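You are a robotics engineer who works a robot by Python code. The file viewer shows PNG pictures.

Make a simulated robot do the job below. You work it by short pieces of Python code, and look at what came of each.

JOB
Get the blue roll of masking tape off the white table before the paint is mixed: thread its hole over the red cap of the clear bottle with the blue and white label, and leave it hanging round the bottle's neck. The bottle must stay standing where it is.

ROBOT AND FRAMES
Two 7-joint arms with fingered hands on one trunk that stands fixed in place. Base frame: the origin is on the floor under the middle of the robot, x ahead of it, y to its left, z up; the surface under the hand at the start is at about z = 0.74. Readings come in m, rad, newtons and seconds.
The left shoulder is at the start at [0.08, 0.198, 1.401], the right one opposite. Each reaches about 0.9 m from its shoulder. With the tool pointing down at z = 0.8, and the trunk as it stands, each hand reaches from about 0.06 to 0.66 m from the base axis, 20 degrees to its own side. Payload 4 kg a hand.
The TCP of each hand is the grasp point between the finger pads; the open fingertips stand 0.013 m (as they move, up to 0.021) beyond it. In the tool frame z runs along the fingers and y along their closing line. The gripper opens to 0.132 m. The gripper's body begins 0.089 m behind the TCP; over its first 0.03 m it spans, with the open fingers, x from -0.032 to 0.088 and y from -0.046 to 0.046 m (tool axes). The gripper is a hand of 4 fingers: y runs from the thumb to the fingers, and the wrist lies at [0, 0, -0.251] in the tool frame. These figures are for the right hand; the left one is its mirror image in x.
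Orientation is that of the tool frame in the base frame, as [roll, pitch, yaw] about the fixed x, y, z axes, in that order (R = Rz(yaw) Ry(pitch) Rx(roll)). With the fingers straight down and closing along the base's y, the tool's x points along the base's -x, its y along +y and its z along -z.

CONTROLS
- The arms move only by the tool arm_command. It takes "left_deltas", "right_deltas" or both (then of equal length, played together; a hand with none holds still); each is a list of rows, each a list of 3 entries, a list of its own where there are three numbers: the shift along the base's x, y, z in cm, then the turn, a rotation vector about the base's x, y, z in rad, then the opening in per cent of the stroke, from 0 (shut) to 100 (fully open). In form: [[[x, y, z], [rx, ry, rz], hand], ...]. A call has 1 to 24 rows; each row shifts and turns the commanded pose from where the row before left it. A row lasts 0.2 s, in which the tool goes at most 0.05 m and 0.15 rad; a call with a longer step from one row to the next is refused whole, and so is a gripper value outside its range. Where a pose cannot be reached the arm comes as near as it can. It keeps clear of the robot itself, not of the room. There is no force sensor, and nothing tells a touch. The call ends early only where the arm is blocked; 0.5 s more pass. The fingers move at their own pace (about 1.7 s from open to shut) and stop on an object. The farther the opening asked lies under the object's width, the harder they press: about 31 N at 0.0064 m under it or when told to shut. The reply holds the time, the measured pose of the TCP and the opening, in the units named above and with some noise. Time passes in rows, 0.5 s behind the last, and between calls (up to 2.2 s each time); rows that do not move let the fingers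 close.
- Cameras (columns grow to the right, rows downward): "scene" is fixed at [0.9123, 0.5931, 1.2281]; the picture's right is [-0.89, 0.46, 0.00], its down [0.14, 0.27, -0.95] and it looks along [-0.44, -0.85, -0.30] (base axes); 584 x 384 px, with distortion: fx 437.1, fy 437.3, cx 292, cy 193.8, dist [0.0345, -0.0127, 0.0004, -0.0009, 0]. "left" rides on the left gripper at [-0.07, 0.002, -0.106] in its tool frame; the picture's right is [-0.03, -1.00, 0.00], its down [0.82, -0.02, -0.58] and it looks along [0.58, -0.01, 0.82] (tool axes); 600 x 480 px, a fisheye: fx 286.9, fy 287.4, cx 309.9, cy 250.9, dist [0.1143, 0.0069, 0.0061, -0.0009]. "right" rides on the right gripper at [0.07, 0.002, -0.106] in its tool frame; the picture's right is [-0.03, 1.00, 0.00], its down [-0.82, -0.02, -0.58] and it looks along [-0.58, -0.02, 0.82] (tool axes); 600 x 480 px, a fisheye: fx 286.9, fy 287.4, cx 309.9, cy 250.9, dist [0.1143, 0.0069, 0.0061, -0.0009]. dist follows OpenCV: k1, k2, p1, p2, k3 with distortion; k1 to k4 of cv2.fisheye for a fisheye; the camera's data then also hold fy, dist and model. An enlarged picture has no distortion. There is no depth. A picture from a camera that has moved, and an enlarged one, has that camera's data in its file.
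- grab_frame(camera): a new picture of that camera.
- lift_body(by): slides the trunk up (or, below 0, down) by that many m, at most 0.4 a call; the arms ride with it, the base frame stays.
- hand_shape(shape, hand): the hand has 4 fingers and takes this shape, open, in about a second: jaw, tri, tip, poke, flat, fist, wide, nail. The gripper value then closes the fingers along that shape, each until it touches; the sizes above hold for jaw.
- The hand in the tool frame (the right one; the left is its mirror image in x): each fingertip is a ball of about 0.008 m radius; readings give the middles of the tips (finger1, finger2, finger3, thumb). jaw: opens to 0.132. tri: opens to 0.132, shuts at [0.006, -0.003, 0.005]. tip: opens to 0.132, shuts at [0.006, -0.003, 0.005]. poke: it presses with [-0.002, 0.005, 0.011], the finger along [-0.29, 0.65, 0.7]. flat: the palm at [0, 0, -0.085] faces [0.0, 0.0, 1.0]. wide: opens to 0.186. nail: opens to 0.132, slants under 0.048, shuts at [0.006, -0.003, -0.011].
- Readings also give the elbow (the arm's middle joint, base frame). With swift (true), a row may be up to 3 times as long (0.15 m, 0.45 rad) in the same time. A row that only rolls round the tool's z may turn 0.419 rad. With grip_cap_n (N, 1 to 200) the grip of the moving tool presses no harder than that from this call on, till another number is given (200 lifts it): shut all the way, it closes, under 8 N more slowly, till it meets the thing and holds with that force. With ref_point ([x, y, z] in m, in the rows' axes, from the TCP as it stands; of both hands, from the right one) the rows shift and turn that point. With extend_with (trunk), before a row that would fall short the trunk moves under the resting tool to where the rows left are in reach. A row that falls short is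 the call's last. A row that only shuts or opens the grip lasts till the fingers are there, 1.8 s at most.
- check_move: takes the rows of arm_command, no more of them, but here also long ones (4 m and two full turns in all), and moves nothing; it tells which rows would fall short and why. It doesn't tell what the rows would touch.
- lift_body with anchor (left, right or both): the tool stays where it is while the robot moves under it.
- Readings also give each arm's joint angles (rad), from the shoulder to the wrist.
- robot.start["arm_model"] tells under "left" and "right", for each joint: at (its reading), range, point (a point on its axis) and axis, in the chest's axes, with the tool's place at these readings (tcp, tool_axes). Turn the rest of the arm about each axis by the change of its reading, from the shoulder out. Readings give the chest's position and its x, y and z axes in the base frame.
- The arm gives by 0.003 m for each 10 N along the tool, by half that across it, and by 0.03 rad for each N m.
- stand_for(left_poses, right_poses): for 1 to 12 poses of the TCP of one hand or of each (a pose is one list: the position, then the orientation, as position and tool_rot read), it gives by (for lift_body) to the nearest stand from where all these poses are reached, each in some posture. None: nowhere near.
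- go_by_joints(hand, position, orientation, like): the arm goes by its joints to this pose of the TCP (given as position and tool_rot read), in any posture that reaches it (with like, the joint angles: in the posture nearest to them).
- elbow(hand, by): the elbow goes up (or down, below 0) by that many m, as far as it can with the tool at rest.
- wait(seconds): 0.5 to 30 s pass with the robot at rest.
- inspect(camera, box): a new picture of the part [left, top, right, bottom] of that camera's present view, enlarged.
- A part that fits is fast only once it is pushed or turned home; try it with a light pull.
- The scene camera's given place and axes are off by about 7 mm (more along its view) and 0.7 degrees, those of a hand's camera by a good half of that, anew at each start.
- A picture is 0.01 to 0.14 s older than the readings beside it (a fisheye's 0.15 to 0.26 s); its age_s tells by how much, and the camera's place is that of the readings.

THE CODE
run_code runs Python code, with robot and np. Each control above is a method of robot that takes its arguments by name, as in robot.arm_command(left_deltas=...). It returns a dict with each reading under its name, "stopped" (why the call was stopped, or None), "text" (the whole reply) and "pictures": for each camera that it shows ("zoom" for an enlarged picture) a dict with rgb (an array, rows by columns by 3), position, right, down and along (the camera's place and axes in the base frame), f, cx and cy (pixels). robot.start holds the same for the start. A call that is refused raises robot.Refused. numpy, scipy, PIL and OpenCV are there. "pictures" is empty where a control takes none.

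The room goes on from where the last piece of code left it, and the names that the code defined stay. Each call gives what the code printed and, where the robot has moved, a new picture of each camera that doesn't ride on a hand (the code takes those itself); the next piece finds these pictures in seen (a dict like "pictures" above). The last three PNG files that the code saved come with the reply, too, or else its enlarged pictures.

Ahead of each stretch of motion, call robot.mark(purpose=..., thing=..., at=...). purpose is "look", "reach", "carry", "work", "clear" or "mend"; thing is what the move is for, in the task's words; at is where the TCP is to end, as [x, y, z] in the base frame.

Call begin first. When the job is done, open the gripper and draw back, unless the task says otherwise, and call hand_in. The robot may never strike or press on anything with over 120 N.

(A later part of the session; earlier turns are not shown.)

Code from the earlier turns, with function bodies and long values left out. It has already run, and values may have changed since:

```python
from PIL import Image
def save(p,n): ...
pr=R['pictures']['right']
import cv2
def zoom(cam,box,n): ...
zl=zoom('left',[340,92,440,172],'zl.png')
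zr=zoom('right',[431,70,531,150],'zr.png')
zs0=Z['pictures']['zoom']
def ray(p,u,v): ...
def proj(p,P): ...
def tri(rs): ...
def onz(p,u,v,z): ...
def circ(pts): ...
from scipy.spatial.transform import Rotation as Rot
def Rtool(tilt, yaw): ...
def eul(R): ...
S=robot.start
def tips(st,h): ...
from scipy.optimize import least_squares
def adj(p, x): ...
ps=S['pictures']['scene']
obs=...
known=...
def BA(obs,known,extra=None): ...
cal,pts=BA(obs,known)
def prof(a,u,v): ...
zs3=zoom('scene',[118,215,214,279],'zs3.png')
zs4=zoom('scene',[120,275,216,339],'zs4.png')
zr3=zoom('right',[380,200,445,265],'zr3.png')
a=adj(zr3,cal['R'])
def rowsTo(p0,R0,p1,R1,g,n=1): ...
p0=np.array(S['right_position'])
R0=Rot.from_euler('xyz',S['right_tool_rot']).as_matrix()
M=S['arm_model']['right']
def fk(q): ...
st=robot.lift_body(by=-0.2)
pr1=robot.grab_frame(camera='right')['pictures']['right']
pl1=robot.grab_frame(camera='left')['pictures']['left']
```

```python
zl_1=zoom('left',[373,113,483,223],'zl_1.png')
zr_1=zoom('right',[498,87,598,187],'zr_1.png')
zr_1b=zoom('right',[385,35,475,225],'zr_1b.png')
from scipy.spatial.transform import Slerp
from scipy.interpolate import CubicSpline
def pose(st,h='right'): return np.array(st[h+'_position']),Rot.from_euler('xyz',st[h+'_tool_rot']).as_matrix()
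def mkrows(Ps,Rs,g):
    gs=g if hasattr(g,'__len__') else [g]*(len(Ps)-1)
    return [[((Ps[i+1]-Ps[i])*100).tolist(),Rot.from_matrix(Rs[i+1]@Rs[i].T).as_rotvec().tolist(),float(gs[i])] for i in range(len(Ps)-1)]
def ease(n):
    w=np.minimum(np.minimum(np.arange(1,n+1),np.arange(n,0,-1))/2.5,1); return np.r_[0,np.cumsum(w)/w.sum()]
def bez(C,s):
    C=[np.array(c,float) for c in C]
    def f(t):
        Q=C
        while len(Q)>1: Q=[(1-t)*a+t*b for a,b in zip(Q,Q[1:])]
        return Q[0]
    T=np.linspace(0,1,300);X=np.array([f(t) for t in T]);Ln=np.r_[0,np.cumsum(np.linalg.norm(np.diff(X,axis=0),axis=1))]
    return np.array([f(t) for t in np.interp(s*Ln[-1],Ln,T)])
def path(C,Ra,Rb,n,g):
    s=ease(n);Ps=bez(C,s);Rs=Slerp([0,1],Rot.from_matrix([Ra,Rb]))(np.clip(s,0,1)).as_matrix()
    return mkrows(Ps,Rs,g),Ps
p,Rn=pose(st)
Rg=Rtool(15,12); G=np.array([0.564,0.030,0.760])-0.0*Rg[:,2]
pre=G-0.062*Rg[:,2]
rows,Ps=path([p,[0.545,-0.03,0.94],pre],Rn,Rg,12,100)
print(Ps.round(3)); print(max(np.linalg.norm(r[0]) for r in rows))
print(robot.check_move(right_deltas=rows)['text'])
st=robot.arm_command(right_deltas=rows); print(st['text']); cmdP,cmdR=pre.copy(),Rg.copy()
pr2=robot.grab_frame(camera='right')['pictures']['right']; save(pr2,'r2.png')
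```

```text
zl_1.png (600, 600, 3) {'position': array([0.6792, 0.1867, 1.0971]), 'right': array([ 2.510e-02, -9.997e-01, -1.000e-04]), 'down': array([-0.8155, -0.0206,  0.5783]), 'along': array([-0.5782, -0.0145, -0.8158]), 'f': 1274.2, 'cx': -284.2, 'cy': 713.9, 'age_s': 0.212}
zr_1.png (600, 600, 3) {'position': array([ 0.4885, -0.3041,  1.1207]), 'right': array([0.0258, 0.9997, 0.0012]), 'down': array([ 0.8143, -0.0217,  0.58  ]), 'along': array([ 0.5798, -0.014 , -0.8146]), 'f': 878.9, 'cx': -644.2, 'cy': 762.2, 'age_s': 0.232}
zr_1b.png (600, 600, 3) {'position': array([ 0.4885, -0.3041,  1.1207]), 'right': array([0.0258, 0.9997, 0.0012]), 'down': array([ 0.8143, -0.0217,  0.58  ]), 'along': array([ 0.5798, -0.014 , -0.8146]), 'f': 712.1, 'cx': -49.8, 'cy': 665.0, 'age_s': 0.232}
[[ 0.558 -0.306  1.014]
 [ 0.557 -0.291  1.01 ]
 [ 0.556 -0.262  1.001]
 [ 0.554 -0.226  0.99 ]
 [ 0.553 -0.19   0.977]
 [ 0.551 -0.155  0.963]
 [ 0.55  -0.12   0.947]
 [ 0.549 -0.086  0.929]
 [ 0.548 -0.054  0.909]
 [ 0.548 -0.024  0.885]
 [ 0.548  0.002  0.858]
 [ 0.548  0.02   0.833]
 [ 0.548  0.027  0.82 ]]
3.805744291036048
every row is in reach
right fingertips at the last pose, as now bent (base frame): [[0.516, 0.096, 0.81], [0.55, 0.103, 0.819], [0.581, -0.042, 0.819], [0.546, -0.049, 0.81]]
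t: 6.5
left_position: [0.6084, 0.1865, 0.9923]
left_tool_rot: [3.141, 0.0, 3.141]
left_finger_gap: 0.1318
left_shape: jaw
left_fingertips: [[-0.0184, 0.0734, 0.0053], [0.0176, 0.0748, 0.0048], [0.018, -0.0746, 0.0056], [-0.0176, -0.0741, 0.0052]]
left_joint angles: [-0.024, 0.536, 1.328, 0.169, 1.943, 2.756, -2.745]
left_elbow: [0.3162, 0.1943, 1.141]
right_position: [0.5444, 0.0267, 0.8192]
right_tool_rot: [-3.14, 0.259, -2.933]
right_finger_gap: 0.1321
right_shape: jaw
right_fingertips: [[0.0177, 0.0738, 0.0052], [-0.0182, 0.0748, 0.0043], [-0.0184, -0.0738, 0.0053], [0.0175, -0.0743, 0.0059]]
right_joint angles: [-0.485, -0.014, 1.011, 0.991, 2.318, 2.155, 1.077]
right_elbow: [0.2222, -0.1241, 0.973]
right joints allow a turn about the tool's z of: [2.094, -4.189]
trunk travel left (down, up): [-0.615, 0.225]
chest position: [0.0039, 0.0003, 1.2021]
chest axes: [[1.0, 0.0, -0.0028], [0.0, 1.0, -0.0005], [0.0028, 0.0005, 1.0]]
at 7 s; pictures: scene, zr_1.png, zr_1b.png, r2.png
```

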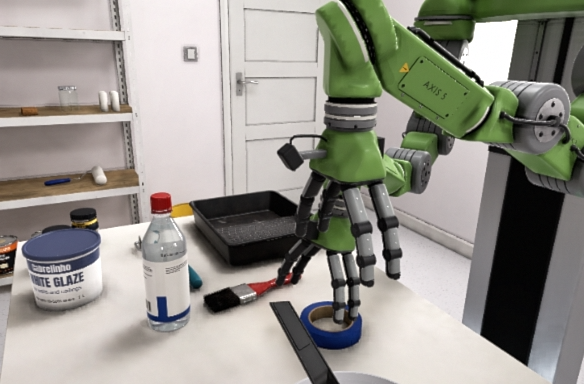

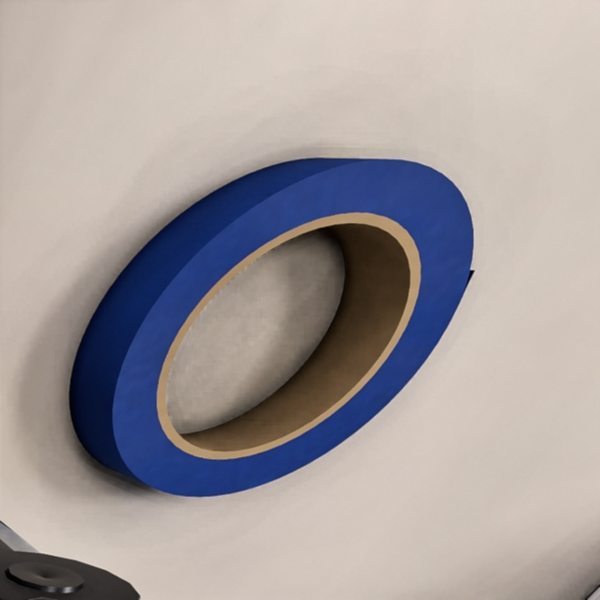

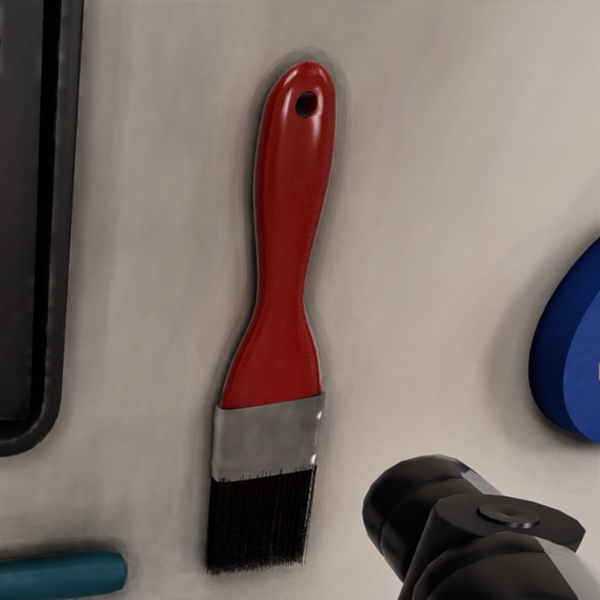

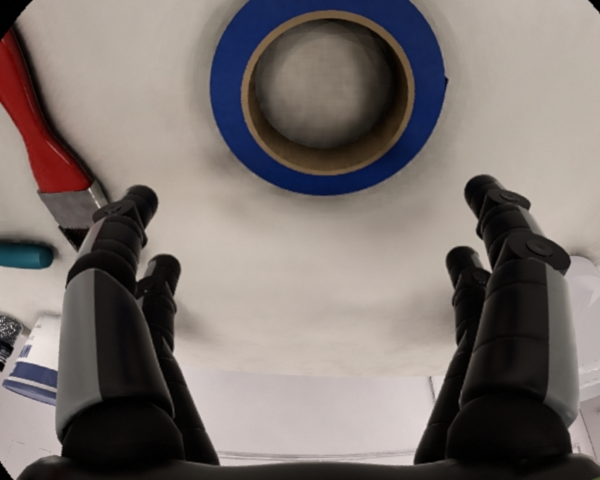

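```python
zr_2=zoom('right',[200,0,455,205],'zr_2.png')
zs_2=zoom('scene',[270,280,390,360],'zs_2.png')
from scipy import ndimage as ndi
def core_edge(p,c0):
    # boundary between the tan core and the blue top face, by radial search from c0
    im=np.asarray(p['rgb']).astype(float); s=im[...,2]-im[...,0]; out=[]
    for a in np.linspace(0,2*np.pi,72,endpoint=False):
        r=np.arange(5,400,.25);u=c0[0]+r*np.cos(a);v=c0[1]+r*np.sin(a)
        ok=(u>1)&(v>1)&(u<im.shape[1]-2)&(v<im.shape[0]-2);u,v=u[ok],v[ok]
        f=ndi.map_coordinates(s,[v,u],order=1)
        i=np.argmax(f>35)
        if f[i]>35 and i>20 and i+16<len(f):
            lo=f[i-20:i].min();hi=f[i:i+16].max()
            if lo>-15: continue
            mid=(lo+hi)/2;j=i+8
            while f[j]>mid:j-=1
            out.append((u[j],v[j]))
    return np.array(out)
ringviews=[('L',zl,(290,337)),('R',zr,(281,334)),('L',zl_1,(300,300)),('R',zr_1,(290,335)),('R',pr2,(326,92))]
edges=[(c,p,core_edge(p,c0)) for c,p,c0 in ringviews]
for c,p,e in edges:
    a=adj(p,cal[c]); print(c,len(e),[circ([onz(a,u,v,z) for u,v in e]) for z in (0.763,)])
```

```text
zr_2.png (600, 600, 3) {'position': array([0.4522, 0.0095, 0.9062]), 'right': array([-0.1818,  0.9833,  0.003 ]), 'down': array([0.6316, 0.1145, 0.7667]), 'along': array([ 0.7536,  0.1413, -0.642 ]), 'f': 531.7, 'cx': 254.0, 'cy': 641.0, 'age_s': 0.254}
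zs_2.png (385, 584, 3) {'position': array([0.9123, 0.5931, 1.2281]), 'right': array([-0.8863,  0.4631,  0.    ]), 'down': array([ 0.139 ,  0.2661, -0.9539]), 'along': array([-0.4417, -0.8454, -0.3002]), 'f': 2120.2, 'cx': 108.0, 'cy': -416.8, 'age_s': 0.047}
L 72 [(array([0.56400392, 0.02978036]), np.float64(0.04129661071850992), np.float64(3.721791138260803e-05))]
R 72 [(array([0.5648706 , 0.03024378]), np.float64(0.041236372603135514), np.float64(8.162933261929294e-05))]
L 72 [(array([0.5649321 , 0.03019001]), np.float64(0.041200935638494765), np.float64(3.5003759836484487e-05))]
R 72 [(array([0.56616588, 0.03617679]), np.float64(0.04171378321303354), np.float64(9.986334494425006e-05))]
R 72 [(array([0.50977531, 0.02823679]), np.float64(0.04330932662957993), np.float64(8.32436126459711e-05))]
at 7 s; pictures: zr_2.png, zs_2.png
```

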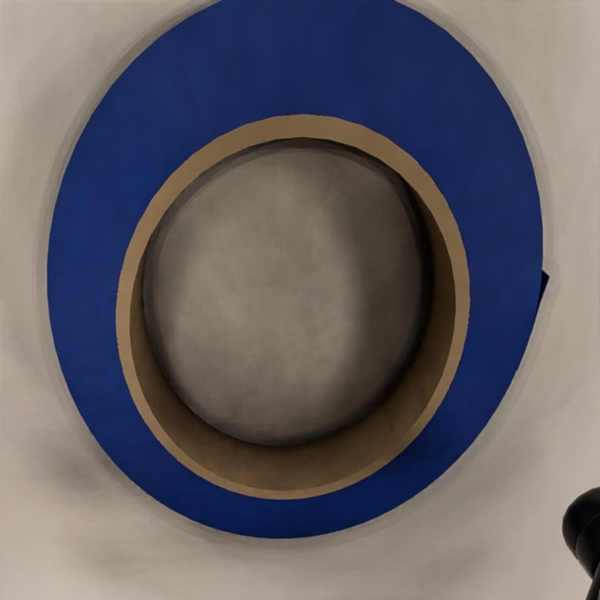

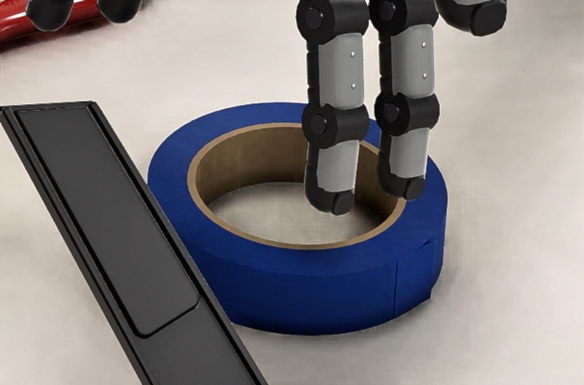

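```python
pr2b=robot.grab_frame(camera='right')['pictures']['right']
e=core_edge(pr2b,(326,92)); a=adj(pr2b,cal['R']); print(pr2b['position'],pr2['position'])
for z in (0.763,0.767,0.77): print(z,circ([onz(a,u,v,z) for u,v in e]))
e=core_edge(zs_2,(297,185)); a=adj(zs_2,cal['S']); 
e=np.array([x for x in e if not (295<x[0]<440 and x[1]<215)])
for z in (0.763,0.767,0.77): print('S',z,len(e),circ([onz(a,u,v,z) for u,v in e]))
pl2=robot.grab_frame(camera='left')['pictures']['left']; save(pl2,'l2.png')
sc=robot.grab_frame(camera='scene')['pictures']['scene']
d=np.abs(np.asarray(sc['rgb']).astype(int)-np.asarray(ps['rgb']).astype(int)).sum(2)
Image.fromarray(np.clip(d*2,0,255).astype(np.uint8)).save('diff.png')
zs_2b=zoom('scene',[270,280,390,360],'zs_2b.png')
```

```text
[0.4522 0.0095 0.9062] [0.4522 0.0095 0.9062]
0.763 (array([0.50977001, 0.02824554]), np.float64(0.04331580204456669), np.float64(8.205483338212604e-05))
0.767 (array([0.50823586, 0.02770847]), np.float64(0.04209391266476744), np.float64(7.974016010496873e-05))
0.77 (array([0.50708525, 0.02730567]), np.float64(0.04117749562991343), np.float64(7.800415514710879e-05))
S 0.763 50 (array([0.51121071, 0.02692   ]), np.float64(0.04115891381349917), np.float64(9.657004691834183e-05))
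S 0.767 50 (array([0.51461717, 0.03185274]), np.float64(0.0408020300685393), np.float64(9.573270023441463e-05))
S 0.77 50 (array([0.51717202, 0.0355523 ]), np.float64(0.040534367259818585), np.float64(9.51046902214831e-05))
zs_2b.png (385, 584, 3) {'position': array([0.9123, 0.5931, 1.2281]), 'right': array([-0.8863,  0.4631,  0.    ]), 'down': array([ 0.139 ,  0.2661, -0.9539]), 'along': array([-0.4417, -0.8454, -0.3002]), 'f': 2120.2, 'cx': 108.0, 'cy': -416.8, 'age_s': 0.047}
at 7 s; pictures: l2.png, diff.png, zs_2b.png
```

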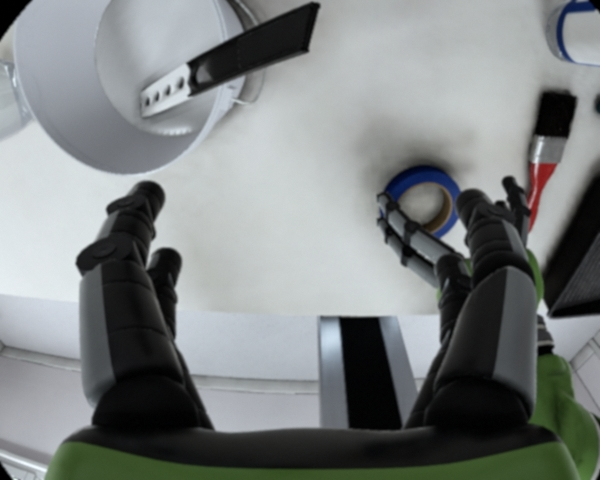

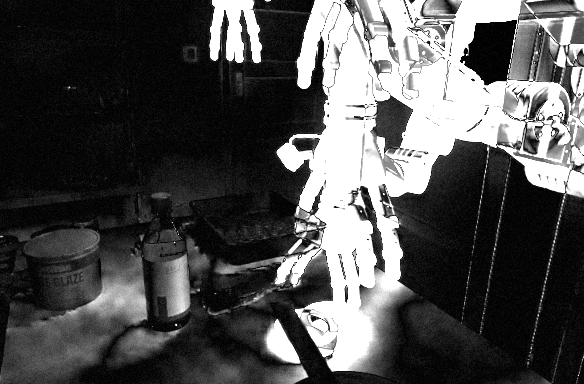

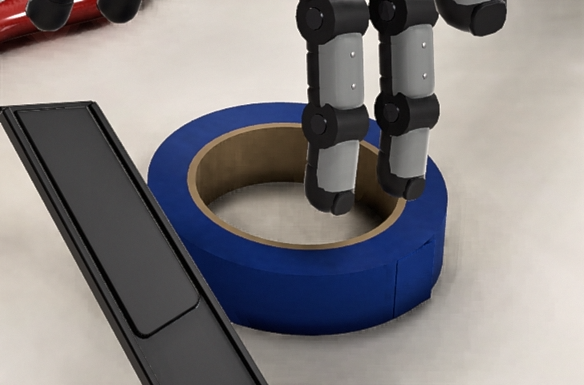

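```python
zfa=zoom('right',[110,170,230,290],'zfa.png')
zfb=zoom('right',[410,165,530,285],'zfb.png')
T=tips(st,'right')
def draw(p,Ps,rad,n):
    im=np.ascontiguousarray(np.asarray(p['rgb']).astype(np.uint8))
    for P in Ps:
        d=P-np.array(p['position']);D=np.linalg.norm(d);d/=D;e1=np.cross(d,[0,0,1.]);e1/=np.linalg.norm(e1);e2=np.cross(d,e1)
        q=proj(p,np.array([P+rad*(np.cos(t)*e1+np.sin(t)*e2) for t in np.linspace(0,6.28,40)]))
        cv2.polylines(im,[q.round().astype(np.int32)],True,(255,0,0),1)
    Image.fromarray(im).save(n)
draw(zfa,T,.008,'zfa.png');draw(zfb,T,.008,'zfb.png')
print(proj(zfa,T).round(1),proj(zfb,T).round(1))
zs_3=zoom('scene',[260,230,400,330],'zs_3.png'); draw(adj(zs_3,cal['S']),np.r_[T,tips(st,'left')],.008,'zs_3.png')
```

```text
zfa.png (600, 600, 3) {'position': array([0.4522, 0.0095, 0.9062]), 'right': array([-0.1818,  0.9833,  0.003 ]), 'down': array([0.6316, 0.1145, 0.7667]), 'along': array([ 0.7536,  0.1413, -0.642 ]), 'f': 1172.9, 'cx': 932.6, 'cy': 398.6, 'age_s': 0.254}
zfb.png (600, 600, 3) {'position': array([0.4522, 0.0095, 0.9062]), 'right': array([-0.1818,  0.9833,  0.003 ]), 'down': array([0.6316, 0.1145, 0.7667]), 'along': array([ 0.7536,  0.1413, -0.642 ]), 'f': 1107.1, 'cx': -397.9, 'cy': 418.5, 'age_s': 0.254}
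[[1644.8  151.5]
 [1559.7  435.4]
 [ 334.4  455. ]
 [ 223.3  183.1]] [[  274.3   185.3]
 [  194.    453.2]
 [ -962.5   471.7]
 [-1067.4   215.1]]
zs_3.png (385, 584, 3) {'position': array([0.9123, 0.5931, 1.2281]), 'right': array([-0.8863,  0.4631,  0.    ]), 'down': array([ 0.139 ,  0.2661, -0.9539]), 'along': array([-0.4417, -0.8454, -0.3002]), 'f': 1690.7, 'cx': 145.2, 'cy': -139.6, 'age_s': 0.047}
at 7 s; pictures: zfa.png, zfb.png, zs_3.png
```

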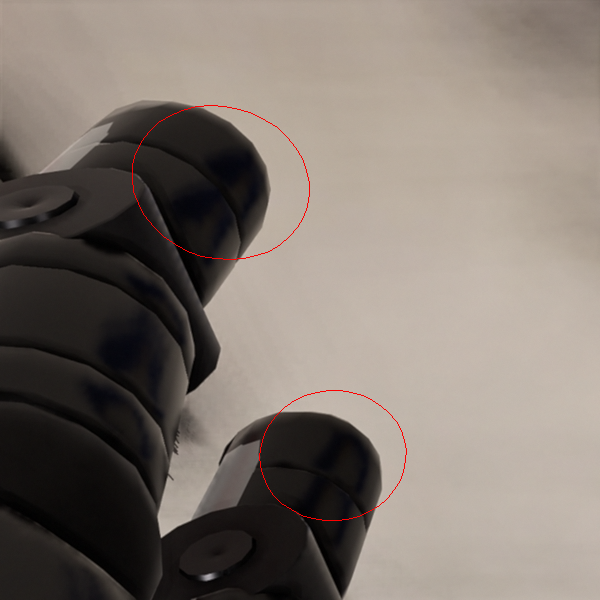

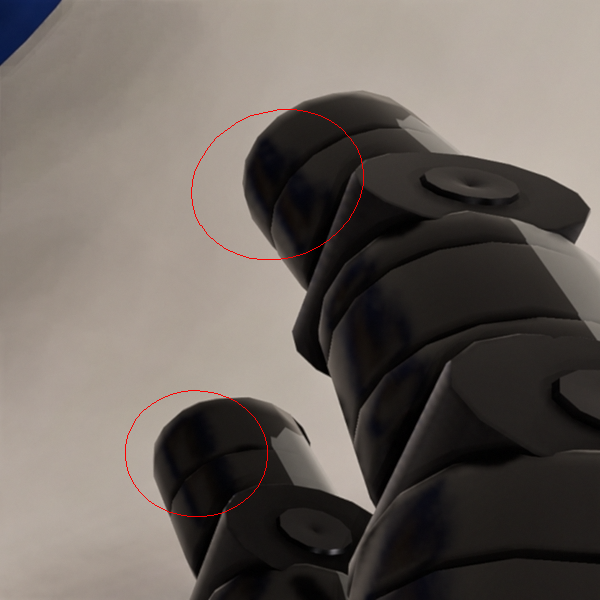

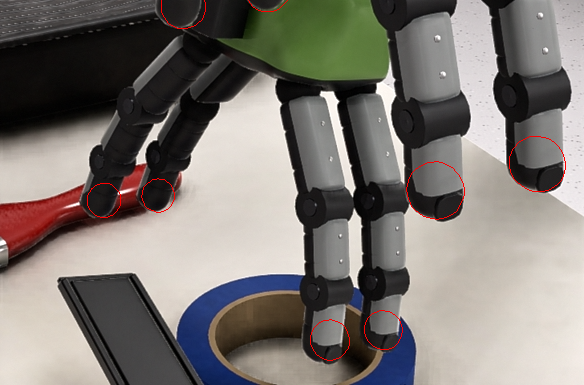

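```python
def rays(p,uv):
    uv=np.asarray(uv,float).reshape(-1,2)
    if p.get('model')=='fisheye':
        K=np.array([[p['f'],0,p['cx']],[0,p['fy'],p['cy']],[0,0,1]]); xy=cv2.fisheye.undistortPoints(uv[None],K,np.array(p['dist'],float))[0]
    else: xy=(uv-[p['cx'],p['cy']])/p['f']
    d=np.array(p['along'])+xy[:,:1]*np.array(p['right'])+xy[:,1:]*np.array(p['down'])
    return np.array(p['position']),d/np.linalg.norm(d,axis=1,keepdims=True)
eS=core_edge(zs_2,(297,185)); eS=np.array([x for x in eS if not (295<x[0]<440 and x[1]<215)])
eS0=core_edge(zs0,(265,192)); eS0=np.array([x for x in eS0 if x[0]>262 or (x[1]<165 and x[0]>225)])
# (camera, stop index, picture, edges, which tape place)
RV=[('L',0,zl,edges[0][2],0),('R',0,zr,edges[1][2],0),('L',1,zl_1,edges[2][2],0),('R',1,zr_1,edges[3][2],0),('S',0,zs0,eS0,0),
    ('R',2,zr_2,core_edge(zr_2,(292,300)),1),('S',0,zs_2,eS,1)]
obs2={k:[(c,0,p,u,v) for c,p,u,v in o] for k,o in obs.items() if k not in('tape','roll')}
obs2['hole'].append(('R',1,zr_1b,307,104))
known2=[(c,0,p,u,v,P,.0012) for c,p,u,v,P in known]+[('S',0,zs_3,u,v,P,.0012) for (u,v),P in zip([(382,331),(327,343),(101,198),(157,193)],T)]+\
       [('R',2,zfa,183,179,T[3],.0005),('R',2,zfa,308,477,T[2],.0005),('R',2,zfb,328,167,T[0],.0005),('R',2,zfb,224,461,T[1],.0005)]
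def BA2():
    names=list(obs2); stops=sorted({(c,k) for c,k,*_ in RV if c!='S'}|{(c,k) for o in obs2.values() for c,k,*_ in o if c!='S'})
    ci={'S':0,'L':6,'R':12}; n0=18+6*len(stops)
    def cam(x,c,k,p,rigid=False):
        y=x[ci[c]:ci[c]+6].copy()
        if c!='S' and not rigid: i=18+6*stops.index((c,k)); y=y+x[i:i+6]
        return adj(p,y)
    def res(x):
        r=[x[0:3]/np.array([.005,.005,.009]),x[3:6]/.009,x[6:9]/np.array([.003,.003,.005]),x[9:12]/.006,x[12:15]/np.array([.003,.003,.005]),x[15:18]/.006]
        for i in range(len(stops)): r+=[x[18+6*i:21+6*i]/.001,x[21+6*i:24+6*i]/.003]
        g=x[n0:n0+6]
        for c,k,p,e,w in RV:
            o,d=rays(cam(x,c,k,p),e);P=o+d*((g[4]-o[2])/d[:,2])[:,None]
            r.append((np.linalg.norm(P[:,:2]-g[2*w:2*w+2],axis=1)-g[5])/.0008)
        for i,n in enumerate(names):
            P=x[n0+6+3*i:n0+9+3*i]
            for c,k,p,u,v in obs2[n]:
                o,d=ray(cam(x,c,k,p),u,v); r.append(np.cross(P-o,d)/.0012)
        for c,k,p,u,v,P,s in known2:
            o,d=ray(cam(x,c,k,p,True),u,v); r.append(np.cross(P-o,d)/s)
        return np.concatenate(r)
    x0=np.r_[cal['S'],cal['L'],cal['R'],np.zeros(6*len(stops)),[.564,.03,.51,.028,.763,.0412],np.ravel([pts[n] for n in names])]
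    s=least_squares(res,x0); x=s.x; sd=np.sqrt(np.diag(np.linalg.inv(s.jac.T@s.jac)))
    print('cost',s.cost)
    for c in ci: print(c,x[ci[c]:ci[c]+6].round(4))
    for i,k in enumerate(stops): print(k,x[18+6*i:24+6*i].round(4))
    print('ring',x[n0:n0+6].round(4),sd[n0:n0+6].round(4))
    for i,n in enumerate(names): print(n,x[n0+6+3*i:n0+9+3*i].round(4),sd[n0+6+3*i:n0+9+3*i].round(4))
    return {c:x[ci[c]:ci[c]+6] for c in ci},{n:x[n0+6+3*i:n0+9+3*i] for i,n in enumerate(names)},x[n0:n0+6]
cal2,pts2,ring=BA2()
a=adj(zs_2,cal2['S']); top=onz(a,397,260,ring[4]); print(top,[ (dz,proj(a,top-[0,0,dz]).round(1)) for dz in (.022,.024,.025)])
a=adj(zr_2,cal2['R'])
print('outer',circ([onz(a,u,v,ring[4]) for u,v in [(48,290),(280,538),(543,220),(105,100),(490,75),(120,465),(470,440)]]))
print('inner',circ([onz(a,u,v,ring[4]) for u,v in [(303,137),(131,318),(280,489),(455,295)]]))
for z in (.738,.74,.742): print('inner bottom',z,circ([onz(a,u,v,z) for u,v in [(143,290),(282,446),(432,285),(185,402),(385,400)]]))
```

```text
cost 24.17090599858674
S [ 0.0089  0.0038  0.0032 -0.0111  0.0145 -0.0157]
L [ 0.0003  0.0008 -0.0005 -0.0011  0.0008 -0.0005]
R [-0.0005 -0.0009  0.0078 -0.0004 -0.0005  0.006 ]
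('L', 0) [ 0.0001 -0.0003  0.0003  0.0008 -0.0001 -0.0006]
('L', 1) [-0.0001  0.0003 -0.0003 -0.0011  0.0003  0.0005]
('R', 0) [-0.0002  0.0003 -0.0002 -0.0006  0.0005  0.0012]
('R', 1) [-0.0004 -0.0003  0.0001  0.0009 -0.0016 -0.0013]
('R', 2) [-0.0003  0.0005  0.0021 -0.0016 -0.0005 -0.0002]
ring [0.5641 0.0316 0.5109 0.0291 0.7651 0.041 ] [0.0007 0.0007 0.0006 0.0007 0.0007 0.0001]
cap [ 0.7637 -0.1295  0.986 ] [0.001  0.0014 0.0011]
hole [ 0.4787 -0.1622  0.754 ] [0.0009 0.001  0.0013]
fer1 [ 0.5963 -0.173   0.7541] [0.001  0.0012 0.0014]
fer2 [ 0.5914 -0.1258  0.7543] [0.001  0.0012 0.0014]
[0.50485161 0.08493581 0.76508149] [(0.022, array([[393.2, 312.6]])), (0.024, array([[392.8, 317.3]])), (0.025, array([[392.7, 319.7]]))]
outer (array([0.50862056, 0.02930869]), np.float64(0.05594689326579235), np.float64(0.00040177591892829744))
inner (array([0.50871825, 0.02938141]), np.float64(0.03803280442480718), np.float64(2.3962146496918958e-05))
inner bottom 0.738 (array([0.50963119, 0.02989592]), np.float64(0.03895692224077898), np.float64(0.0002089270151225594))
inner bottom 0.74 (array([0.50899032, 0.02965135]), np.float64(0.03847737882281207), np.float64(0.0002063552109559848))
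inner bottom 0.742 (array([0.50834944, 0.02940678]), np.float64(0.03799783540484993), np.float64(0.00020378340678940503))
at 7 s; pictures: none, as the robot has not moved
```

```python
G=np.array([0.5082,0.0290,0.7620])
robot.mark(purpose='reach',thing='blue roll of masking tape',at=G.tolist())
p,Rn=pose(st)
rows,Ps=path([p,[0.508,0.029,0.815],[0.508,0.029,0.80],G],Rn,Rg,7,100)
print(Ps.round(4)); print(robot.check_move(right_deltas=rows)['text'])
st=robot.arm_command(right_deltas=rows); print(st['right_position'],st['right_tool_rot'],st['stopped']); print(tips(st,'right').round(4))
pr3=robot.grab_frame(camera='right')['pictures']['right']; save(pr3,'r3.png')
zs_4=zoom('scene',[280,275,400,355],'zs_4.png')
a=adj(pr3,cal2['R']); e=core_edge(pr3,proj(a,[0.5095,0.029,0.765])[0])
for z in (0.763,0.765,0.767): print(z,len(e),circ([onz(a,u,v,z) for u,v in e]))
```

```text
[[0.5444 0.0267 0.8192]
 [0.5386 0.0271 0.8184]
 [0.5273 0.0278 0.8155]
 [0.5153 0.0285 0.8075]
 [0.5096 0.0289 0.7941]
 [0.5083 0.029  0.7796]
 [0.5082 0.029  0.7679]
 [0.5082 0.029  0.762 ]]
every row is in reach
right fingertips at the last pose, as now bent (base frame): [[0.48, 0.098, 0.753], [0.514, 0.105, 0.762], [0.544, -0.039, 0.762], [0.51, -0.047, 0.753]]
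[0.5113, 0.0299, 0.7618] [3.139, 0.264, -2.935] None
[[ 0.4807  0.0989  0.7523]
 [ 0.5142  0.1069  0.7626]
 [ 0.5452 -0.0384  0.7613]
 [ 0.5116 -0.0459  0.7514]]
zs_4.png (385, 584, 3) {'position': array([0.9123, 0.5931, 1.2281]), 'right': array([-0.8863,  0.4631,  0.    ]), 'down': array([ 0.139 ,  0.2661, -0.9539]), 'along': array([-0.4417, -0.8454, -0.3002]), 'f': 2120.2, 'cx': 59.6, 'cy': -392.5, 'age_s': 0.086}
0.763 66 (array([0.50916672, 0.02934354]), np.float64(0.04081597671418007), np.float64(8.115320799677261e-05))
0.765 66 (array([0.50697266, 0.02890983]), np.float64(0.03978522575191258), np.float64(7.910379612504942e-05))
0.767 66 (array([0.50477861, 0.02847612]), np.float64(0.03875447478964122), np.float64(7.70543842533255e-05))
at 8 s; pictures: scene, r3.png, zs_4.png
```

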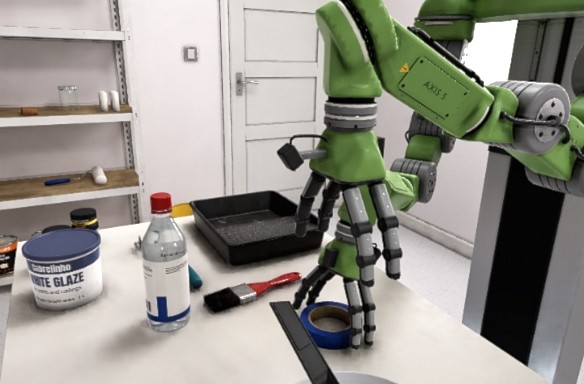

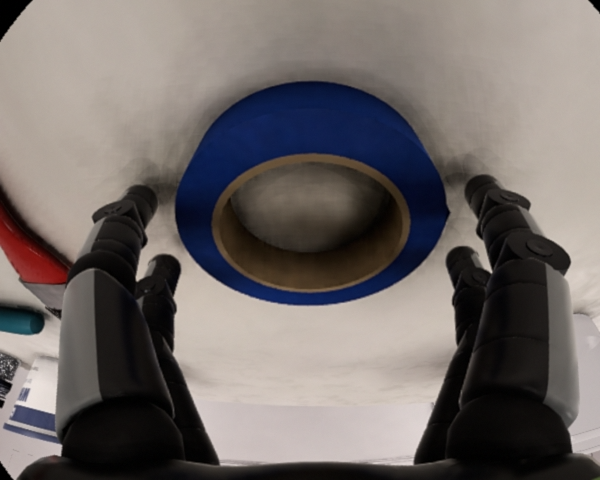

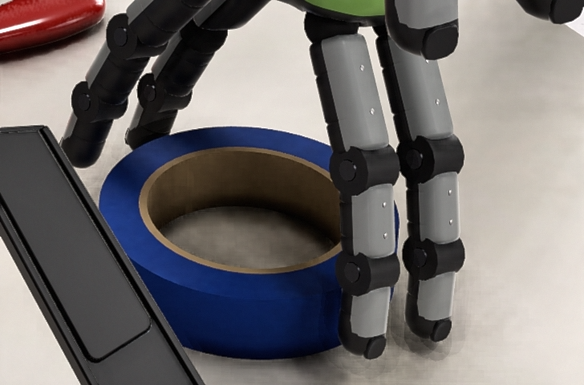

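```python
T4=tips(st,'right'); a=adj(zs_4,cal2['S']); draw(a,T4,.008,'zs_4.png'); print(proj(a,T4).round(1))
e=core_edge(zs_4,(250,210)); e=np.array([x for x in e if x[0]<335])
print(circ([onz(a,u,v,0.7651) for u,v in e]))
zr_3=zoom('right',[165,60,465,320],'zr_3.png')
a=adj(zr_3,cal2['R']); e=core_edge(zr_3,proj(a,[0.5095,0.029,0.763])[0])
for z in (0.763,0.765): print(z,len(e),circ([onz(a,u,v,z) for u,v in e]))
print(pr3['position'], pose(st)[0]+pose(st)[1]@[0.07,0.002,-0.106])
```

```text
[[425.1 317.9]
 [363.3 333.3]
 [ 81.  148.8]
 [144.3 140.5]]
(array([0.51099006, 0.02906091]), np.float64(0.040987065743754936), np.float64(4.88771598921468e-05))
zr_3.png (600, 600, 3) {'position': array([0.4169, 0.0116, 0.8479]), 'right': array([-0.1818,  0.9832,  0.0096]), 'down': array([0.6293, 0.1089, 0.7695]), 'along': array([ 0.7556,  0.146 , -0.6385]), 'f': 483.8, 'cx': 288.1, 'cy': 428.2, 'age_s': 0.26}
0.763 65 (array([0.50938046, 0.02958397]), np.float64(0.04089545111755996), np.float64(4.090857090826545e-05))
0.765 65 (array([0.50718101, 0.02914418]), np.float64(0.03986269313930445), np.float64(3.9875481607864666e-05))
[0.4169 0.0116 0.8479] [0.41773516 0.01205307 0.84586609]
at 8 s; pictures: zs_4.png, zr_3.png
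```

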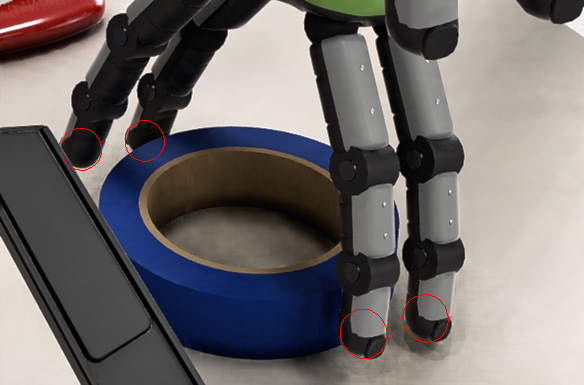

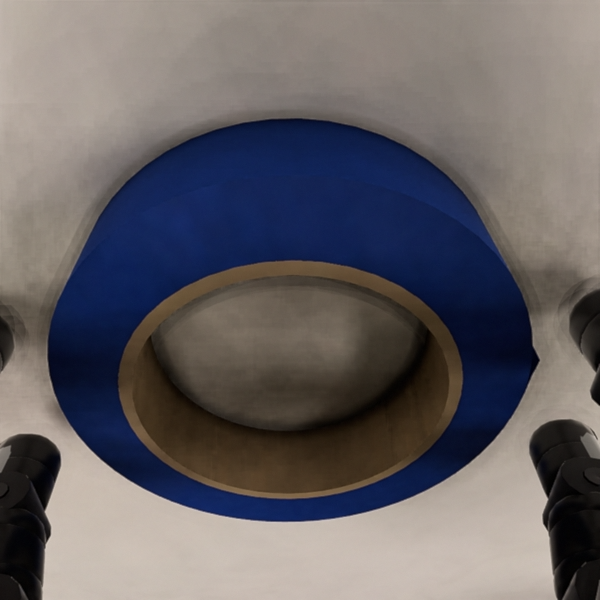

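```python
st=robot.arm_command(right_deltas=[[[0,0,0],[0,0,0],0]],grip_cap_n=16); print(st['text'])
pr4=robot.grab_frame(camera='right')['pictures']['right']; save(pr4,'r4.png')
zs_5=zoom('scene',[280,275,400,355],'zs_5.png'); print(tips(st,'right').round(4))
```

```text
t: 10.3
left_position: [0.6084, 0.1864, 0.9923]
left_tool_rot: [3.141, 0.0, 3.141]
left_finger_gap: 0.1318
left_shape: jaw
left_fingertips: [[-0.0184, 0.0734, 0.0053], [0.0176, 0.0748, 0.0048], [0.018, -0.0746, 0.0056], [-0.0176, -0.0741, 0.0052]]
left_joint angles: [-0.024, 0.536, 1.328, 0.169, 1.943, 2.756, -2.745]
left_elbow: [0.3162, 0.1943, 1.141]
right_position: [0.5112, 0.0299, 0.7619]
right_tool_rot: [3.139, 0.262, -2.935]
right_finger_gap: 0.1008
right_shape: jaw
right_fingertips: [[0.0182, 0.0581, 0.0059], [-0.0179, 0.0576, 0.0058], [-0.0186, -0.057, 0.0056], [0.019, -0.0594, 0.0063]]
right_joint angles: [-0.527, -0.138, 0.92, 1.115, 2.391, 2.016, 1.204]
right_elbow: [0.1837, -0.1376, 0.9446]
right joints allow a turn about the tool's z of: [1.92, -4.363]
trunk travel left (down, up): [-0.615, 0.225]
chest position: [0.0038, 0.0003, 1.2021]
chest axes: [[1.0, 0.0, -0.0027], [0.0, 1.0, -0.0005], [0.0027, 0.0005, 1.0]]
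zs_5.png (385, 584, 3) {'position': array([0.9123, 0.5931, 1.2281]), 'right': array([-0.8863,  0.4631,  0.    ]), 'down': array([ 0.139 ,  0.2661, -0.9539]), 'along': array([-0.4417, -0.8454, -0.3002]), 'f': 2120.2, 'cx': 59.6, 'cy': -392.5, 'age_s': 0.089}
[[ 0.4835  0.0835  0.7516]
 [ 0.5177  0.0901  0.7611]
 [ 0.5419 -0.0219  0.7612]
 [ 0.5071 -0.0316  0.7507]]
at 10 s; pictures: scene, r4.png, zs_5.png
```

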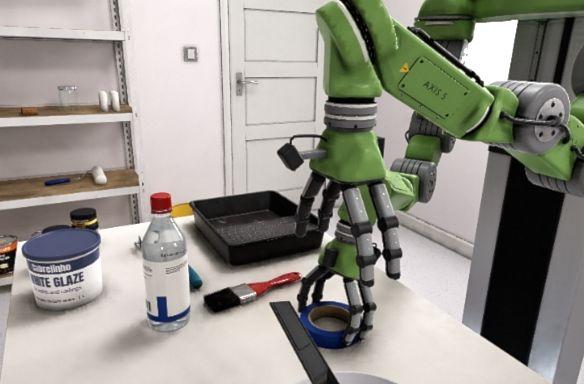

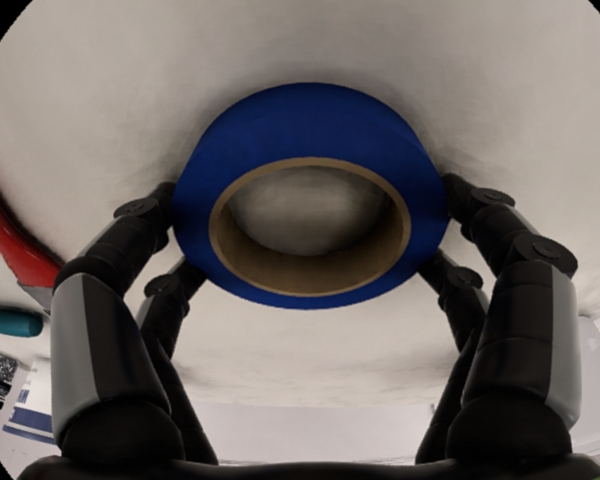

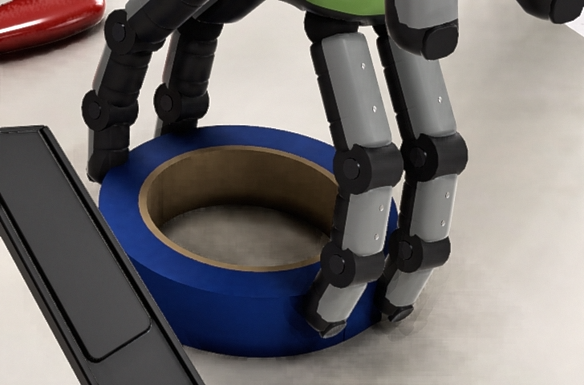

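```python
# camera in the tool frame, averaged over the stops so far
def cam_in_tool(p,st):
    P,Rm=pose(st); C=np.stack([p['right'],p['down'],p['along']],1); return Rm.T@(np.array(p['position'])-P),Rm.T@C
lst=[cam_in_tool(pr,S),cam_in_tool(pr4,st),cam_in_tool(pr3,st)]
for a_,b_ in lst: print(a_.round(4),b_.T.round(4).tolist())
Ct=Rot.from_matrix([b for a,b in lst]).mean().as_matrix(); ct=np.array([0.07,0.002,-0.106])
def toolcam(p,x=None):
    q=dict(p);q['position']=ct;q['right'],q['down'],q['along']=Ct.T
    return q if x is None else adj(q,x)
Tt=np.array(S['right_fingertips'])
def r_(x):
    r=[x[:3]/.005,(x[3:]-cal2['R'][3:])/.003]
    for p_,u,v,i in [(zfa,183,179,3),(zfa,308,477,2),(zfb,328,167,0),(zfb,224,461,1)]:
        o,d=ray(toolcam(p_,x),u,v); r.append(np.cross(Tt[i]-o,d)/.0005)
    return np.concatenate(r)
calT=least_squares(r_,cal2['R']).x; print('calT',calT.round(4))
def fitring(cam,e,c0,n0,rad=0.0411):
    o,d=rays(cam,e); n0=np.array(n0,float); e1=np.cross(n0,[0,1,0]);e1/=np.linalg.norm(e1);e2=np.cross(n0,e1)
    def f(x):
        n=n0+x[3]*e1+x[4]*e2;n/=np.linalg.norm(n);t=((x[:3]-o)@n)/(d@n);return (np.linalg.norm(o+d*t[:,None]-x[:3],axis=1)-rad)/.0002
    s=least_squares(f,np.r_[c0,0,0],loss='soft_l1');n=n0+s.x[3]*e1+s.x[4]*e2
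    return s.x[:3],n/np.linalg.norm(n),np.std(s.fun)*.0002
def ring_in_tool(name):
    z=zoom('right',[165,70,465,330],name); a=toolcam(z,calT); e=core_edge(z,proj(a,[0,0,-0.002])[0])
    return fitring(a,e,[0,0,0],Rg.T@[0,0,1.])
rc,rn,sd=ring_in_tool('zr_4.png'); P,Rm=pose(st); print(rc.round(4),rn.round(3),sd,'world',(P+Rm@rc).round(4),(Rm@rn).round(3))
Rb=Rtool(21,6); cap=pts2['cap']
rmid=rc-0.012*rn
H=np.array([cap[0],cap[1],cap[2]+0.036])-Rb@rmid; print('H',H,'normal',Rb@rn)
rows,Ps=path([P,P+[0,0,0.12],[0.53,-0.07,1.07],[0.66,-0.125,1.045],H],Rm,Rb,16,0)
print(Ps.round(3),max(np.linalg.norm(r[0]) for r in rows))
print(robot.check_move(right_deltas=rows+[[[0,0,-2.1],[0,0,0],0]]*5)['text'])
```

```text
[ 0.0696  0.0026 -0.108 ] [[-0.0263, 0.9997, 0.0031], [-0.8167, -0.0197, -0.5767], [-0.5764, -0.0176, 0.8169]]
[ 0.0704  0.0016 -0.108 ] [[-0.025, 0.9997, -0.0004], [-0.8161, -0.0207, -0.5775], [-0.5774, -0.014, 0.8164]]
[ 0.0705  0.0017 -0.1079] [[-0.0254, 0.9996, -0.0005], [-0.8158, -0.021, -0.578], [-0.5778, -0.0142, 0.816]]
calT [-0.0005  0.0015  0.0066 -0.     -0.0003  0.0066]
zr_4.png (600, 600, 3) {'position': array([0.417 , 0.0115, 0.848 ]), 'right': array([-0.1822,  0.9832,  0.0094]), 'down': array([0.6297, 0.1093, 0.7691]), 'along': array([ 0.7552,  0.1461, -0.639 ]), 'f': 489.4, 'cx': 288.2, 'cy': 407.9, 'age_s': 0.229}
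[-0.0009 -0.0004 -0.0042] [-0.258  0.004 -0.966] 3.283805949993708e-05 world [0.511  0.0295 0.7662] [-0.001  0.001  1.   ]
H [ 0.76308023 -0.12909962  1.02963974] normal [-0.10472974 -0.00701376  0.99447599]
[[ 5.110e-01  3.000e-02  7.620e-01]
 [ 5.110e-01  2.900e-02  7.750e-01]
 [ 5.120e-01  2.600e-02  8.020e-01]
 [ 5.140e-01  2.000e-02  8.350e-01]
 [ 5.180e-01  1.000e-02  8.670e-01]
 [ 5.240e-01 -1.000e-03  8.970e-01]
 [ 5.330e-01 -1.500e-02  9.270e-01]
 [ 5.440e-01 -2.900e-02  9.550e-01]
 [ 5.590e-01 -4.500e-02  9.800e-01]
 [ 5.780e-01 -6.200e-02  1.002e+00]
 [ 6.020e-01 -7.900e-02  1.019e+00]
 [ 6.290e-01 -9.400e-02  1.031e+00]
 [ 6.590e-01 -1.070e-01  1.037e+00]
 [ 6.910e-01 -1.180e-01  1.038e+00]
 [ 7.230e-01 -1.250e-01  1.035e+00]
 [ 7.500e-01 -1.280e-01  1.032e+00]
 [ 7.630e-01 -1.290e-01  1.030e+00]] 3.350398572148099
every row is in reach
right fingertips at the last pose, as now bent (base frame): [[0.742, -0.074, 0.913], [0.775, -0.071, 0.926], [0.788, -0.185, 0.926], [0.753, -0.19, 0.913]]
at 10 s; pictures: scene, zr_4.png
```

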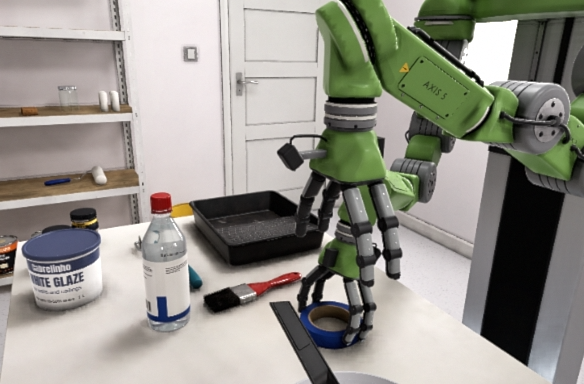

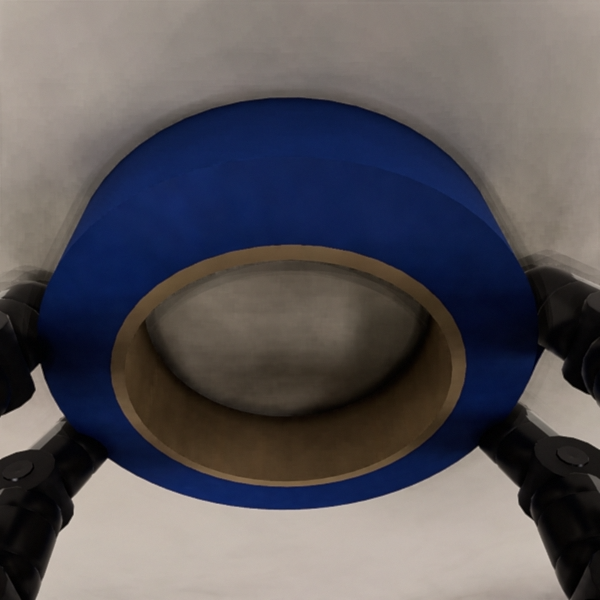

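```python
robot.mark(purpose='carry',thing='blue roll of masking tape',at=[0.763,-0.129,0.922])
st=robot.arm_command(right_deltas=rows); print(st['text'])
pr5=robot.grab_frame(camera='right')['pictures']['right']; save(pr5,'r5.png')
zs_6=zoom('scene',[95,135,245,235],'zs_6.png')
rc5,rn5,sd=ring_in_tool('zr_5.png'); P,Rm=pose(st); print(rc5.round(4),rn5.round(3),sd,'world',(P+Rm@rc5).round(4),(Rm@rn5).round(3))
```

```text
t: 14.5
left_position: [0.6087, 0.186, 0.9922]
left_tool_rot: [3.141, 0.0, 3.141]
left_finger_gap: 0.1318
left_shape: jaw
left_fingertips: [[-0.0184, 0.0734, 0.0053], [0.0176, 0.0748, 0.0048], [0.018, -0.0746, 0.0056], [-0.0176, -0.0741, 0.0052]]
left_joint angles: [-0.024, 0.531, 1.335, 0.168, 1.941, 2.758, -2.747]
left_elbow: [0.3173, 0.1918, 1.145]
right_position: [0.7649, -0.1297, 1.0291]
right_tool_rot: [3.141, 0.37, -3.038]
right_finger_gap: 0.1
right_shape: jaw
right_fingertips: [[0.0184, 0.0573, 0.006], [-0.0179, 0.0558, 0.0063], [-0.0186, -0.057, 0.0056], [0.019, -0.0594, 0.0063]]
right_joint angles: [-0.098, 0.995, 0.567, 0.531, 2.409, 2.133, 0.831]
right_elbow: [0.3863, -0.1678, 1.1458]
right joints allow a turn about the tool's z of: [2.269, -3.84]
trunk travel left (down, up): [-0.615, 0.225]
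chest position: [0.0045, 0.0002, 1.2015]
chest axes: [[1.0, 0.0, -0.004], [0.0, 1.0, -0.0001], [0.004, 0.0001, 1.0]]
zs_6.png (385, 584, 3) {'position': array([0.9123, 0.5931, 1.2281]), 'right': array([-0.8863,  0.4631,  0.    ]), 'down': array([ 0.139 ,  0.2661, -0.9539]), 'along': array([-0.4417, -0.8454, -0.3002]), 'f': 1685.3, 'cx': 759.2, 'cy': 226.4, 'age_s': 0.095}
zr_5.png (600, 600, 3) {'position': array([ 0.6607, -0.1382,  1.1038]), 'right': array([-0.0808,  0.9966,  0.0093]), 'down': array([0.5512, 0.037 , 0.8335]), 'along': array([ 0.8304,  0.0725, -0.5524]), 'f': 489.4, 'cx': 288.2, 'cy': 407.9, 'age_s': 0.235}
[-0.0004 -0.0005 -0.004 ] [-0.241  0.004 -0.971] 3.03722766772235e-05 world [ 0.7639 -0.1303  1.033 ] [-0.126 -0.01   0.992]
at 15 s; pictures: scene, r5.png, zs_6.png, zr_5.png
```

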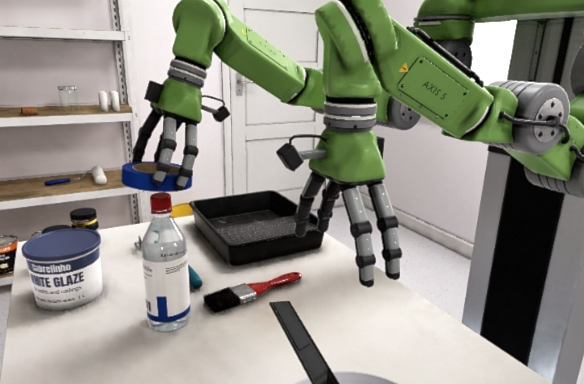

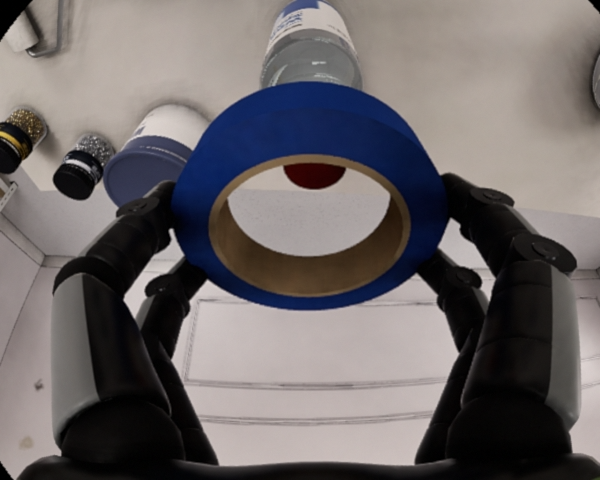

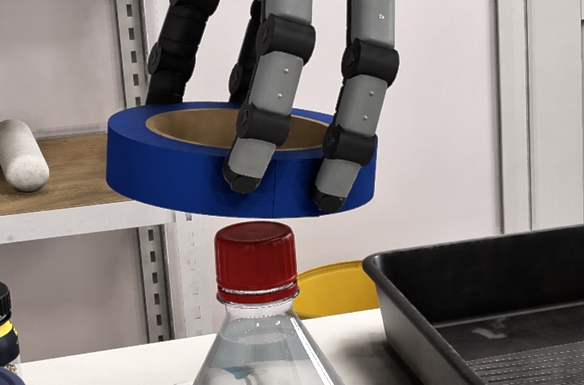

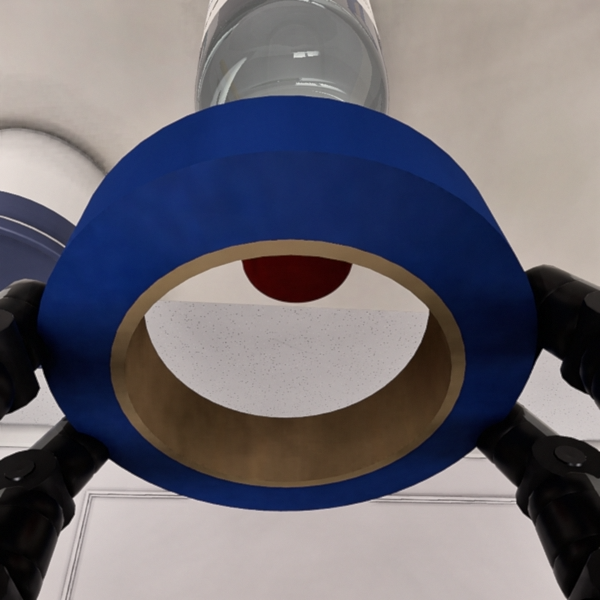

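```python
def worldcam(p,st):
    q=toolcam(p,calT);P,Rm=pose(st);q['position']=P+Rm@q['position']
    for k in('right','down','along'):q[k]=Rm@q[k]
    return q
zr_5=zoom('right',[165,70,465,330],'zr_5.png'); a=worldcam(zr_5,st)
cp=[(242,261),(250,280),(270,296),(297,302),(325,296),(344,280),(351,264)]
for z in (0.982,0.984,0.986): print(z,circ([onz(a,u,v,z) for u,v in cp]))
zr_5b=zoom('right',[240,0,385,110],'zr_5b.png')
def overlay(p,circles,n):
    im=np.ascontiguousarray(np.asarray(p['rgb']).astype(np.uint8))
    for c,nn,r in circles:
        nn=np.array(nn,float);e1=np.cross(nn,[0,1,0]);e1/=np.linalg.norm(e1);e2=np.cross(nn,e1)
        q=proj(p,np.array([c+r*(np.cos(t)*e1+np.sin(t)*e2) for t in np.linspace(0,6.283,80)]))
        cv2.polylines(im,[(q*8).round().astype(np.int32)],True,(0,255,0),1,cv2.LINE_AA,3)
    Image.fromarray(im).save(n)
def bottle(c): return [(np.r_[c[:2],z],[0,0,1],r) for z,r in [(0.985,.0165),(0.961,.0175),(0.897,.0378),(0.872,.0385),(0.765,.0385)]]
rw=P+Rm@rc5; nw=Rm@rn5
overlay(worldcam(zr_5b,st),bottle(cap),'zr_5b.png'); overlay(a,bottle(cap)[:1]+[(rw,nw,.0411)],'zr_5.png')
overlay(adj(zs_6,cal2['S']),bottle(cap)+[(rw,nw,.0411),(rw,nw,.056),(rw-.024*nw,nw,.056)],'zs_6.png')
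print('ring bottom centre',rw-.024*nw,'cap',cap)
```

```text
zr_5.png (600, 600, 3) {'position': array([ 0.6607, -0.1382,  1.1038]), 'right': array([-0.0808,  0.9966,  0.0093]), 'down': array([0.5512, 0.037 , 0.8335]), 'along': array([ 0.8304,  0.0725, -0.5524]), 'f': 489.4, 'cx': 288.2, 'cy': 407.9, 'age_s': 0.235}
0.982 (array([ 0.76614147, -0.12650736]), np.float64(0.016460537007025544), np.float64(0.00017650659603284772))
0.984 (array([ 0.76448193, -0.1267101 ]), np.float64(0.016182169065855703), np.float64(0.00017352165224170495))
0.986 (array([ 0.76282238, -0.12691283]), np.float64(0.015903801124723657), np.float64(0.00017053670845043283))
zr_5b.png (600, 600, 3) {'position': array([ 0.6607, -0.1382,  1.1038]), 'right': array([-0.0808,  0.9966,  0.0093]), 'down': array([0.5512, 0.037 , 0.8335]), 'along': array([ 0.8304,  0.0725, -0.5524]), 'f': 972.4, 'cx': 288.8, 'cy': 1070.1, 'age_s': 0.235}
ring bottom centre [ 0.76690931 -0.13003665  1.00920912] cap [ 0.76367282 -0.12945541  0.9859583 ]
at 15 s; pictures: zr_5b.png, zr_5.png, zs_6.png
```

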